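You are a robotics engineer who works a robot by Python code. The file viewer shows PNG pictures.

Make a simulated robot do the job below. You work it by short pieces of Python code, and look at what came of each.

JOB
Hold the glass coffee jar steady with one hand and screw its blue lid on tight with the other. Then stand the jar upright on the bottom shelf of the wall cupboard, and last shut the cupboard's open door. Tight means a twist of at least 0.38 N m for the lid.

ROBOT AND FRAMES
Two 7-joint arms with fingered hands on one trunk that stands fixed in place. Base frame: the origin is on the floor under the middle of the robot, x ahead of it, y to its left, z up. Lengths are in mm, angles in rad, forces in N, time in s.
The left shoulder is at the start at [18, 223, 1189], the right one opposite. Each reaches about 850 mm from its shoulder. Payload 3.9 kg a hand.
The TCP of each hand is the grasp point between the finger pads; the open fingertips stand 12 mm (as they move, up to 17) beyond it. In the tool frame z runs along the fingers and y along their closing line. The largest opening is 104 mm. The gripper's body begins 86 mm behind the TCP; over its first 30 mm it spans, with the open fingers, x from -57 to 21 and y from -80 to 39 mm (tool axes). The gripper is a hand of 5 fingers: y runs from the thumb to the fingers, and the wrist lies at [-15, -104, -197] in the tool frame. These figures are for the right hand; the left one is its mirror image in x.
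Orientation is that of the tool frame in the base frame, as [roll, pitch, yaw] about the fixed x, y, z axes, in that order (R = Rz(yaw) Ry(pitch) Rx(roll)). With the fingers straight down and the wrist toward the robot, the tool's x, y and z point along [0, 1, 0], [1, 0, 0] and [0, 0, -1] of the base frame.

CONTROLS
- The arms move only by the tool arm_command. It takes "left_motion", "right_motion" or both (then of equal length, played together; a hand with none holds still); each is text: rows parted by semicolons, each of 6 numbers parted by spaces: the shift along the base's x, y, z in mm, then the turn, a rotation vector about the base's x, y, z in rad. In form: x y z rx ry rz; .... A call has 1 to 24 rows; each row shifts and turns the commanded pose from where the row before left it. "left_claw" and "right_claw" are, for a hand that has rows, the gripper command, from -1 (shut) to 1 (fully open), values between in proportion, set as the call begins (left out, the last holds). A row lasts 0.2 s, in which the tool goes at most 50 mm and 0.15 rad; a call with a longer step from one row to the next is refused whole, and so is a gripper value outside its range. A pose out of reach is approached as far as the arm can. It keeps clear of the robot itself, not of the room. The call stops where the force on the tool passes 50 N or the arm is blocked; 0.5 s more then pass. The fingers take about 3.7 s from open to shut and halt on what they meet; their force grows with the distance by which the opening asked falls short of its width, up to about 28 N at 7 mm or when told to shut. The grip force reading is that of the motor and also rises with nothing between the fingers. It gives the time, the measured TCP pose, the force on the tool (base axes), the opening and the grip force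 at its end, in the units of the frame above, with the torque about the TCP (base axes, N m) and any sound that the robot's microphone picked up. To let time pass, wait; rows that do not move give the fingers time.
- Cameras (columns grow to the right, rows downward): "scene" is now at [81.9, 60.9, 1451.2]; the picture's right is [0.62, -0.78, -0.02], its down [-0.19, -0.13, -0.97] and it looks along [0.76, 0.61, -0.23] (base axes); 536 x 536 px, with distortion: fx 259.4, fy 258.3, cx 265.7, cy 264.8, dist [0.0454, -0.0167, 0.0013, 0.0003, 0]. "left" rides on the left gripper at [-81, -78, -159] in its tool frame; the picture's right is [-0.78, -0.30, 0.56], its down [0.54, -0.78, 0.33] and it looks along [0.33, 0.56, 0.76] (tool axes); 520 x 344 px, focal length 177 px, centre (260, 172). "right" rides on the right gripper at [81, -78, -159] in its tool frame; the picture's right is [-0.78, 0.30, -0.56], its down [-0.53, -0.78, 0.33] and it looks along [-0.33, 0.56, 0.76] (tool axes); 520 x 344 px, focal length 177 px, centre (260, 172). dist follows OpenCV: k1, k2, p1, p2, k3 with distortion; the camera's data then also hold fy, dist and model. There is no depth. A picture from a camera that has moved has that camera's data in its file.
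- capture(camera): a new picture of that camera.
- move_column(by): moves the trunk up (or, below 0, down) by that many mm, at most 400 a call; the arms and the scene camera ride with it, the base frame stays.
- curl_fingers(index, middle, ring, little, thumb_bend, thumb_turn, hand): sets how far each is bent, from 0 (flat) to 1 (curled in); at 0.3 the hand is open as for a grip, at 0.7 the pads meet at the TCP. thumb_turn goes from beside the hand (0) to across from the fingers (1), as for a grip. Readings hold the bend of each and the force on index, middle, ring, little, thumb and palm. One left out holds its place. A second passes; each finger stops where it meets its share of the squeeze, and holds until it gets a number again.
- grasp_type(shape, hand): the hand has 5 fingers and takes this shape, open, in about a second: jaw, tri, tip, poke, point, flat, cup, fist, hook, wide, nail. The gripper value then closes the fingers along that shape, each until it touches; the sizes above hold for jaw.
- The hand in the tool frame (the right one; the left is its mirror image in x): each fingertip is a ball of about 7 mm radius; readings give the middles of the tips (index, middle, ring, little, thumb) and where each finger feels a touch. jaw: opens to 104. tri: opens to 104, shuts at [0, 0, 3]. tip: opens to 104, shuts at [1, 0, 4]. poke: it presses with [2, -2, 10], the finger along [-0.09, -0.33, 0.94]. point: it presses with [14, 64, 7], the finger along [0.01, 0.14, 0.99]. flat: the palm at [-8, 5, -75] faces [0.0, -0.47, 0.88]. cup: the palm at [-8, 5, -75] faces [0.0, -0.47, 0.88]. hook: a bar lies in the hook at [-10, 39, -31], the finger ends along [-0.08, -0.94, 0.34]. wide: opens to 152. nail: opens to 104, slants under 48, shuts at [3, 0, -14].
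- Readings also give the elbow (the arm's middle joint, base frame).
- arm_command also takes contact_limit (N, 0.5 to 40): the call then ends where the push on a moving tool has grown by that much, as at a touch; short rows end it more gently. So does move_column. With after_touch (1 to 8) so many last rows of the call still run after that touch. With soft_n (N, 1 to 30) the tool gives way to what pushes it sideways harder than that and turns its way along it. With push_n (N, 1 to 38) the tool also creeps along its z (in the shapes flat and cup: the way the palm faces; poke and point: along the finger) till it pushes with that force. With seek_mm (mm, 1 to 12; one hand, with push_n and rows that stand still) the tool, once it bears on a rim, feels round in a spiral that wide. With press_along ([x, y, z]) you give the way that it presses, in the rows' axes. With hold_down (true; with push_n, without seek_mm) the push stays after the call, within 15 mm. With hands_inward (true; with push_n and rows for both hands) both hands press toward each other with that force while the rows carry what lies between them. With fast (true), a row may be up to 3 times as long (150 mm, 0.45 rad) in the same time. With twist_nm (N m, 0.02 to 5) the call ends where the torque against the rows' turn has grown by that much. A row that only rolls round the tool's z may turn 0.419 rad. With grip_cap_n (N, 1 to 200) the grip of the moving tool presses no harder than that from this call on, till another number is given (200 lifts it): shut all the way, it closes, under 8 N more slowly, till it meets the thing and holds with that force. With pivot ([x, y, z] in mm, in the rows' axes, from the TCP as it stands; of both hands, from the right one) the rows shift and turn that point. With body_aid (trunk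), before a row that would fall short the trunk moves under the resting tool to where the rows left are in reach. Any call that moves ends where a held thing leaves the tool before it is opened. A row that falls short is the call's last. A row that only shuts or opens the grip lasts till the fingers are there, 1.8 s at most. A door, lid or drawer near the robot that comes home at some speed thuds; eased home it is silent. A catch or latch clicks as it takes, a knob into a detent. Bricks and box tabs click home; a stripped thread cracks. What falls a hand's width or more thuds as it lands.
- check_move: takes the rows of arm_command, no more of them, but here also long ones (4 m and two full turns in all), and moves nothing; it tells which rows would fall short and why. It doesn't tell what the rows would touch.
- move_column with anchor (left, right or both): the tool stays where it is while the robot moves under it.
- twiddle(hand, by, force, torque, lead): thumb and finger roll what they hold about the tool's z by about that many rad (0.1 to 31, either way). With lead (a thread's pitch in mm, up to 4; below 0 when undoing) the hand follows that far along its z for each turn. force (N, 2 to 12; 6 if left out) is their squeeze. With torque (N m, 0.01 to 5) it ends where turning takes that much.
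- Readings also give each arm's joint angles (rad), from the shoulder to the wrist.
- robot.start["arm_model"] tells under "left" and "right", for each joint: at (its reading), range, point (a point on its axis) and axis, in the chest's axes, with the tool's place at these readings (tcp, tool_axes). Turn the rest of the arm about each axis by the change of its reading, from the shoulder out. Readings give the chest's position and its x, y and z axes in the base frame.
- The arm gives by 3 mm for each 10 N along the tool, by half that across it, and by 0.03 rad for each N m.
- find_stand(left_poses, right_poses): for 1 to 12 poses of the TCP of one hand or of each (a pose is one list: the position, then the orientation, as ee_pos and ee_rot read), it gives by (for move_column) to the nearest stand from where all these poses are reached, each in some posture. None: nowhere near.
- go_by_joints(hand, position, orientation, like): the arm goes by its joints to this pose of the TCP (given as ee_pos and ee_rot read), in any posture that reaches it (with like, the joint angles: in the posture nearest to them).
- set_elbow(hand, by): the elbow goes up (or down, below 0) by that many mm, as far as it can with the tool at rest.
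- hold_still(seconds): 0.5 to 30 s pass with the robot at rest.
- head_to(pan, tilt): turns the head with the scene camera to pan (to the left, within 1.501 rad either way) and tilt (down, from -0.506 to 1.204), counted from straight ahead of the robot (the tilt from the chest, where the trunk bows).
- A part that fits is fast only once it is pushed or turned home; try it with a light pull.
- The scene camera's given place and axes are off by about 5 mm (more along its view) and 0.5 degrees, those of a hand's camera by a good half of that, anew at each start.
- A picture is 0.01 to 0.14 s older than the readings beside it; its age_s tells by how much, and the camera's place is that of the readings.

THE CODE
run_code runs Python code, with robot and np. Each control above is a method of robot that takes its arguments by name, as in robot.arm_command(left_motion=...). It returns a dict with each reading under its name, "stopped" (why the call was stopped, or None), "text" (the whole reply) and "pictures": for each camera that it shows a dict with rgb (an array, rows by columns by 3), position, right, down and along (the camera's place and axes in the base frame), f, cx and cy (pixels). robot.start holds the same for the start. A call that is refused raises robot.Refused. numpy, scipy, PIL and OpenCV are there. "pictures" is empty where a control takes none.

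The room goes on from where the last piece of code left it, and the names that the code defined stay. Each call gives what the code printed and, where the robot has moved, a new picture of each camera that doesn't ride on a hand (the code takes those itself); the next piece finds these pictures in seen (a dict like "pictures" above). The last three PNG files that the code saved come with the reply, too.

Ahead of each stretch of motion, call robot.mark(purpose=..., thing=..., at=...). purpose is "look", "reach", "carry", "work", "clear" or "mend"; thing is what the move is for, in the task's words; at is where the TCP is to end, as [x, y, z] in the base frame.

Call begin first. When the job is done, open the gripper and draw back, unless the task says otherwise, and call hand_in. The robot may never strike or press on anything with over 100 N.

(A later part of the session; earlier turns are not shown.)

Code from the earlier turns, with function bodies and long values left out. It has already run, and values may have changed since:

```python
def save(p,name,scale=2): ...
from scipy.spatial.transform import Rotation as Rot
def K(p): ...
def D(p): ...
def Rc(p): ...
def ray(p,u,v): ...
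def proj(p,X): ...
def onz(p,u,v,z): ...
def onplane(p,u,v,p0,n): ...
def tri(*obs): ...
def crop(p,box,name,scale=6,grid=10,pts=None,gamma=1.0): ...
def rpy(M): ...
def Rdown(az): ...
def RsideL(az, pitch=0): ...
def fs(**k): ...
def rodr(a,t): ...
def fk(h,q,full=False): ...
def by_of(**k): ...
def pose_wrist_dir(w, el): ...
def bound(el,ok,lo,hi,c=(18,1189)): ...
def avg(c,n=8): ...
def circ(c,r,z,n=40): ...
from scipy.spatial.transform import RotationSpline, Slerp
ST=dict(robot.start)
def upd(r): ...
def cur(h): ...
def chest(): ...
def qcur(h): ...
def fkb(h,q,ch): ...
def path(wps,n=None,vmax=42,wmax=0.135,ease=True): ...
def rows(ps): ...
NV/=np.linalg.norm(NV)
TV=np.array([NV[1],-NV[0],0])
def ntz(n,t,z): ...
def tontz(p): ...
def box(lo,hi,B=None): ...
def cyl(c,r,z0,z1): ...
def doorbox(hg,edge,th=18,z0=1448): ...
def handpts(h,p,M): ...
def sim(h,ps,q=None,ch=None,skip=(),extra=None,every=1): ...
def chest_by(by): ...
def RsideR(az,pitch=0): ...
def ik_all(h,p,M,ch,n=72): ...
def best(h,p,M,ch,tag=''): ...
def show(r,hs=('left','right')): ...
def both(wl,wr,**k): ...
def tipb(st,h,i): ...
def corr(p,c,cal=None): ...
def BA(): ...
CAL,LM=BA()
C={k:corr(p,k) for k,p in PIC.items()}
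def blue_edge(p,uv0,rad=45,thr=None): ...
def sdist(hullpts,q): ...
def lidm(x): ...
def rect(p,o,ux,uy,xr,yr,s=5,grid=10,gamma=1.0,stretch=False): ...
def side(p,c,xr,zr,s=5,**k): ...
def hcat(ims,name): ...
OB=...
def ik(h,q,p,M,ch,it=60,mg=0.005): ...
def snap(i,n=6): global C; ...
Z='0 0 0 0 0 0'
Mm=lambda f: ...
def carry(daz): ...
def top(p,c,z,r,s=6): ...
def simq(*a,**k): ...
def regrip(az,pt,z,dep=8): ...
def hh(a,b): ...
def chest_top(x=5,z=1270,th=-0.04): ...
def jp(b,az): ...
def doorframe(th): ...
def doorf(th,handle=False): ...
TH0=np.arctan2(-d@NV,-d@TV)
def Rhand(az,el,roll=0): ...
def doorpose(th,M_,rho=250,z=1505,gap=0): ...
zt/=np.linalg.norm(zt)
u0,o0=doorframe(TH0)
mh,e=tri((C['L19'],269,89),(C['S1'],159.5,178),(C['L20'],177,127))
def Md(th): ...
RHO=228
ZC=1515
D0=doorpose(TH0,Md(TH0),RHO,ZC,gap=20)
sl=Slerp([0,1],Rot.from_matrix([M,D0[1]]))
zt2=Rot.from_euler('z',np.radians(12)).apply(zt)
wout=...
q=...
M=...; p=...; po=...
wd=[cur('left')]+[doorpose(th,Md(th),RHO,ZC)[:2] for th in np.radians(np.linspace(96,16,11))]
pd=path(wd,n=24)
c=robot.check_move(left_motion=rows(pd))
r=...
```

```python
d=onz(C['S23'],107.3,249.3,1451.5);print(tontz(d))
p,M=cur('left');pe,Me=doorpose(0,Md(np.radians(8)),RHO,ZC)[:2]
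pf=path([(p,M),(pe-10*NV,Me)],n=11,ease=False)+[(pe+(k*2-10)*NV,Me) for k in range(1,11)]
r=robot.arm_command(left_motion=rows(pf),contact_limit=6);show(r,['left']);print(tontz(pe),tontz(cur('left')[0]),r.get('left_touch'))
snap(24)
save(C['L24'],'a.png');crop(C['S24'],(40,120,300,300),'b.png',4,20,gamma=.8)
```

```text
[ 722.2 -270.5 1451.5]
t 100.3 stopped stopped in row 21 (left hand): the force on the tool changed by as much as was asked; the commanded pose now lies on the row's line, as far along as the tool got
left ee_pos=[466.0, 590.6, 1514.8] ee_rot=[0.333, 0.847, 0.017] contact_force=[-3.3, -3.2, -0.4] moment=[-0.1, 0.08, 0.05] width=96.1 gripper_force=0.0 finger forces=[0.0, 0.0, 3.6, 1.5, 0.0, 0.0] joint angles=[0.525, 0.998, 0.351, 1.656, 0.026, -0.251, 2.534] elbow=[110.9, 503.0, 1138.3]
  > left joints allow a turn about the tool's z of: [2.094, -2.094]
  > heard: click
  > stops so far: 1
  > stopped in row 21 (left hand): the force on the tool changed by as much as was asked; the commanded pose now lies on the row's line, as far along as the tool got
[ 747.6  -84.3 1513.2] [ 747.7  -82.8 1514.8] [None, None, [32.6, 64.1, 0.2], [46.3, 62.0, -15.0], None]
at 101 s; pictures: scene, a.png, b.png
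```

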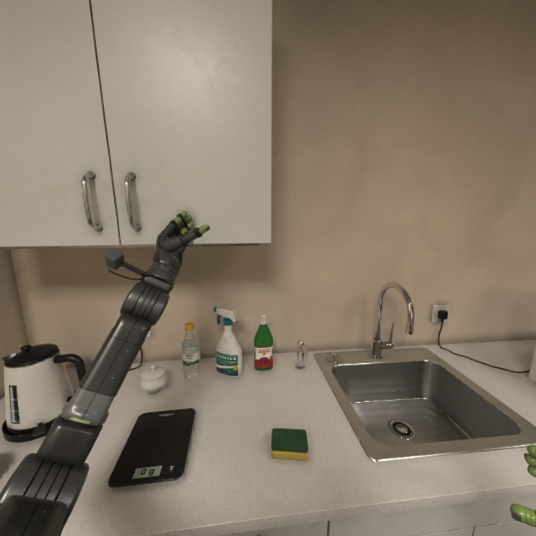

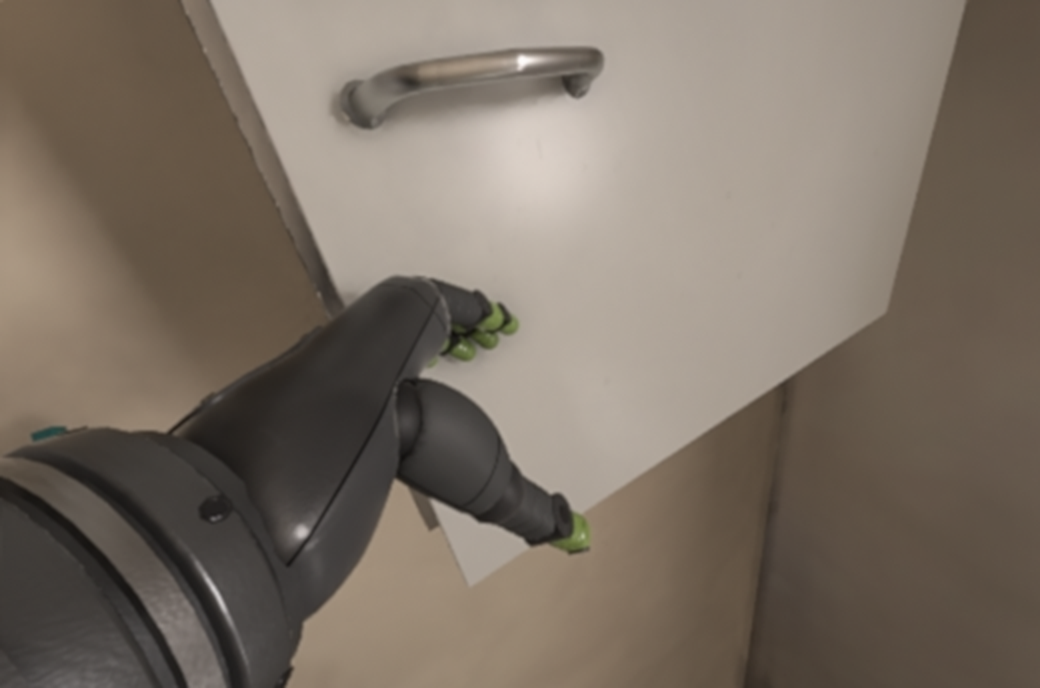

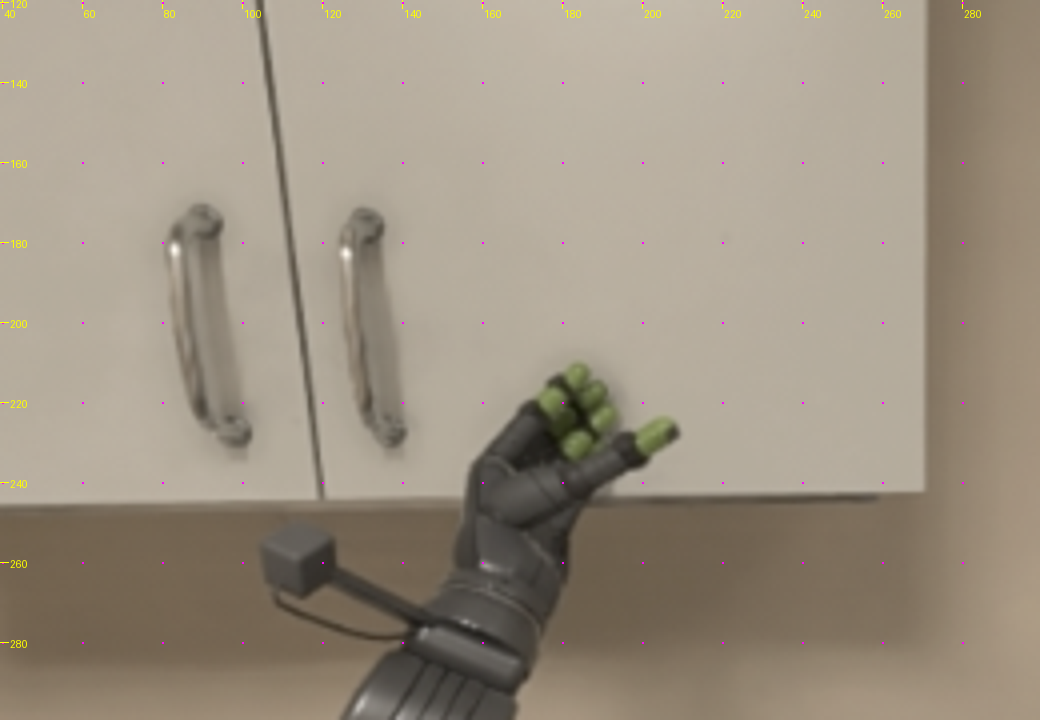

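```python
p,M=cur('left');pz=path([(p,M),(p-105*NV+25*TV+[0,0,-25],M)],vmax=35)
simq('left',pz,skip=['door','handle'])
robot.mark(purpose='clear',thing="cupboard's door",at=pz[-1][0].round().tolist())
r=robot.arm_command(left_motion=rows(pz));show(r)
snap(25)
crop(C['S25'],(60,150,290,270),'b.png',5,10,gamma=.8);save(C['L25'],'a.png')
crop(C['S25'],(0,290,440,510),'c.png',3,20,pts=proj(C['S25'],[LM[k] for k in ['sp_br','sp_frb','sp_flb','new','gneck','nozzle','plug']]))
```

```text
end: 5 [ 410.  498. 1490.] [ 0.29  0.84  0.52  2.1  -0.03 -0.51  2.51] err 0 0.00 elb [  87.  474. 1081.] r 348 hand shelf 125 arm counter 155
   min hand 0 ['shelf', '23'] min arm 5 ['counter', '155'] maxerr 0.0
t 102.6 stopped None
left ee_pos=[411.4, 503.3, 1491.0] ee_rot=[0.333, 0.847, 0.017] contact_force=[0.5, 0.7, -0.4] moment=[-0.02, 0.01, -0.03] width=96.1 gripper_force=0.0 finger forces=[0.1, 0.1, 0.1, 0.0, 0.1, 0.0] joint angles=[0.302, 0.853, 0.522, 2.098, -0.014, -0.51, 2.501] elbow=[88.9, 479.3, 1082.0]
right ee_pos=[508.4, -30.7, 1195.4] ee_rot=[-3.14, -1.505, 1.358] contact_force=[0.7, -0.4, -0.5] moment=[0.01, -0.03, 0.0] width=98.9 gripper_force=0.0 finger forces=[0.1, 0.0, 0.1, 0.0, 0.0, 0.0] joint angles=[0.593, 0.604, -0.599, 2.039, -2.499, 0.574, -1.354] elbow=[177.7, -399.2, 1054.7]
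  > left joints allow a turn about the tool's z of: [6.283, -2.967]
  > stops so far: 1
at 103 s; pictures: scene, b.png, a.png, c.png
```

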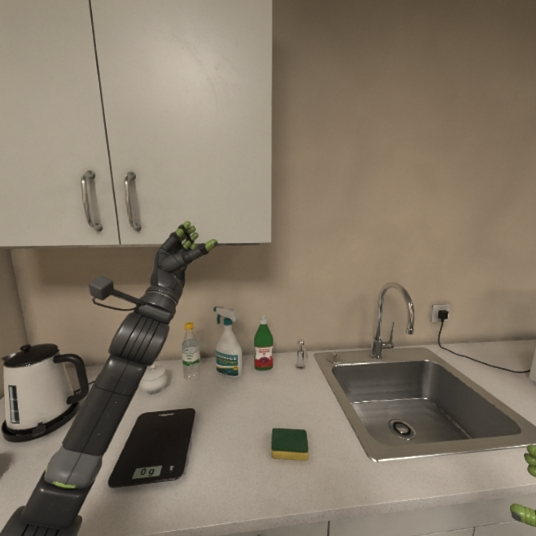

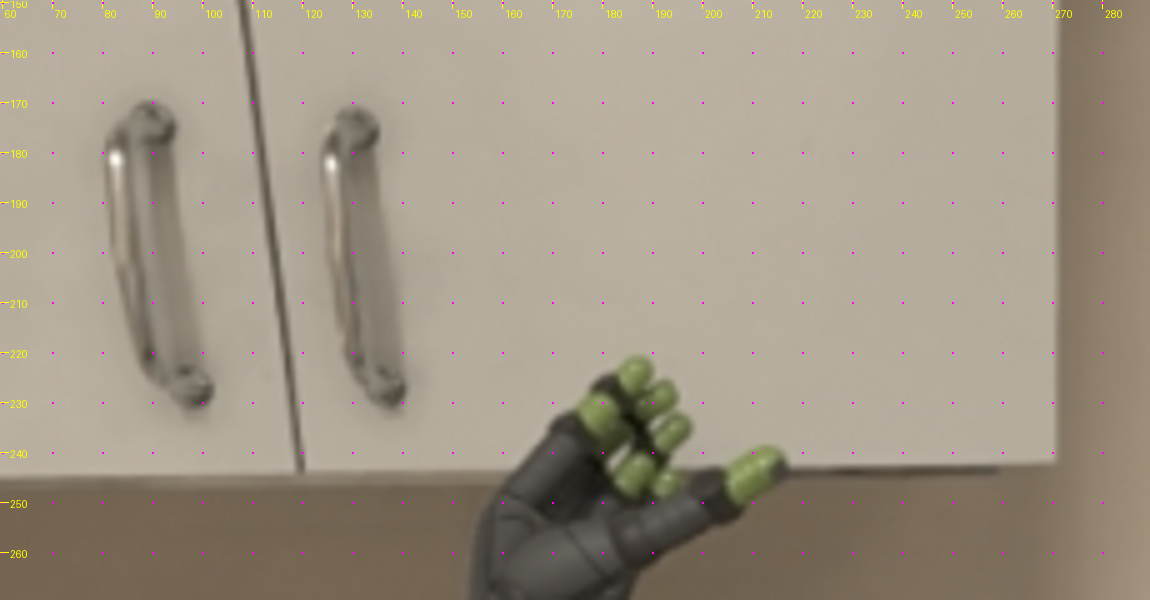

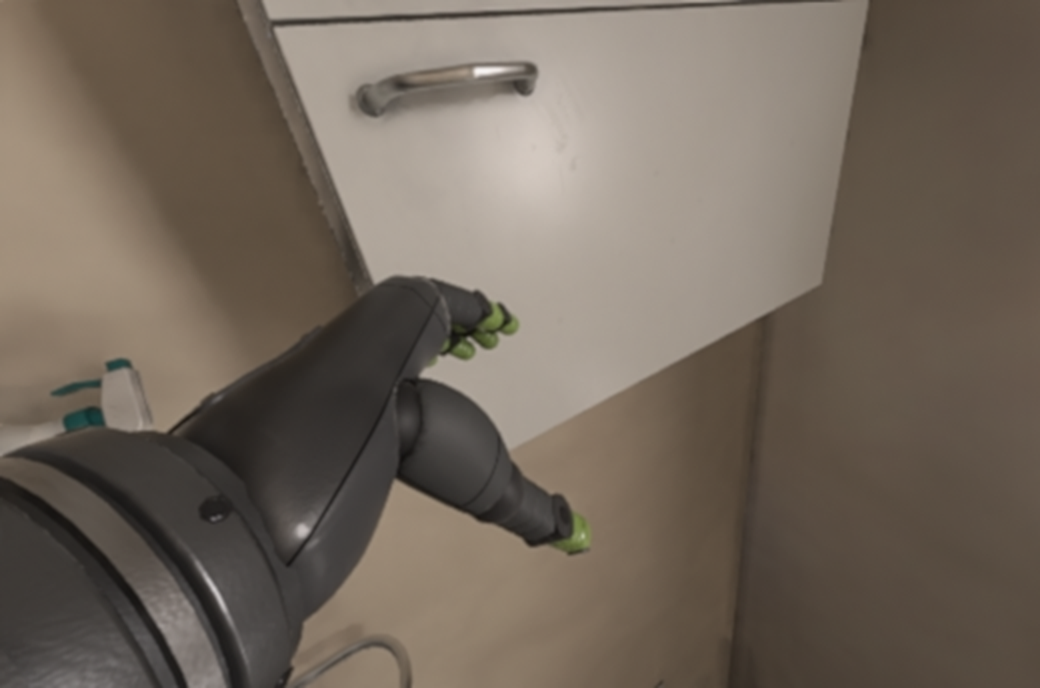

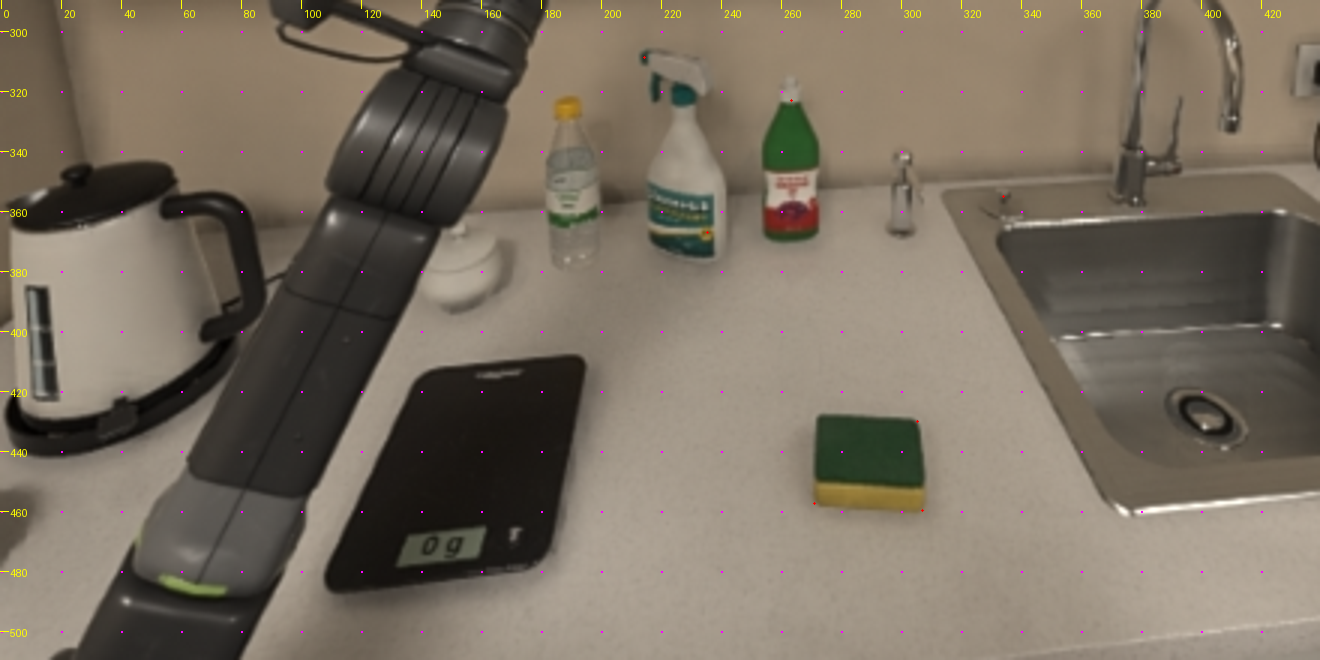

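Request:
hand_in()

```text
Handed in.
```

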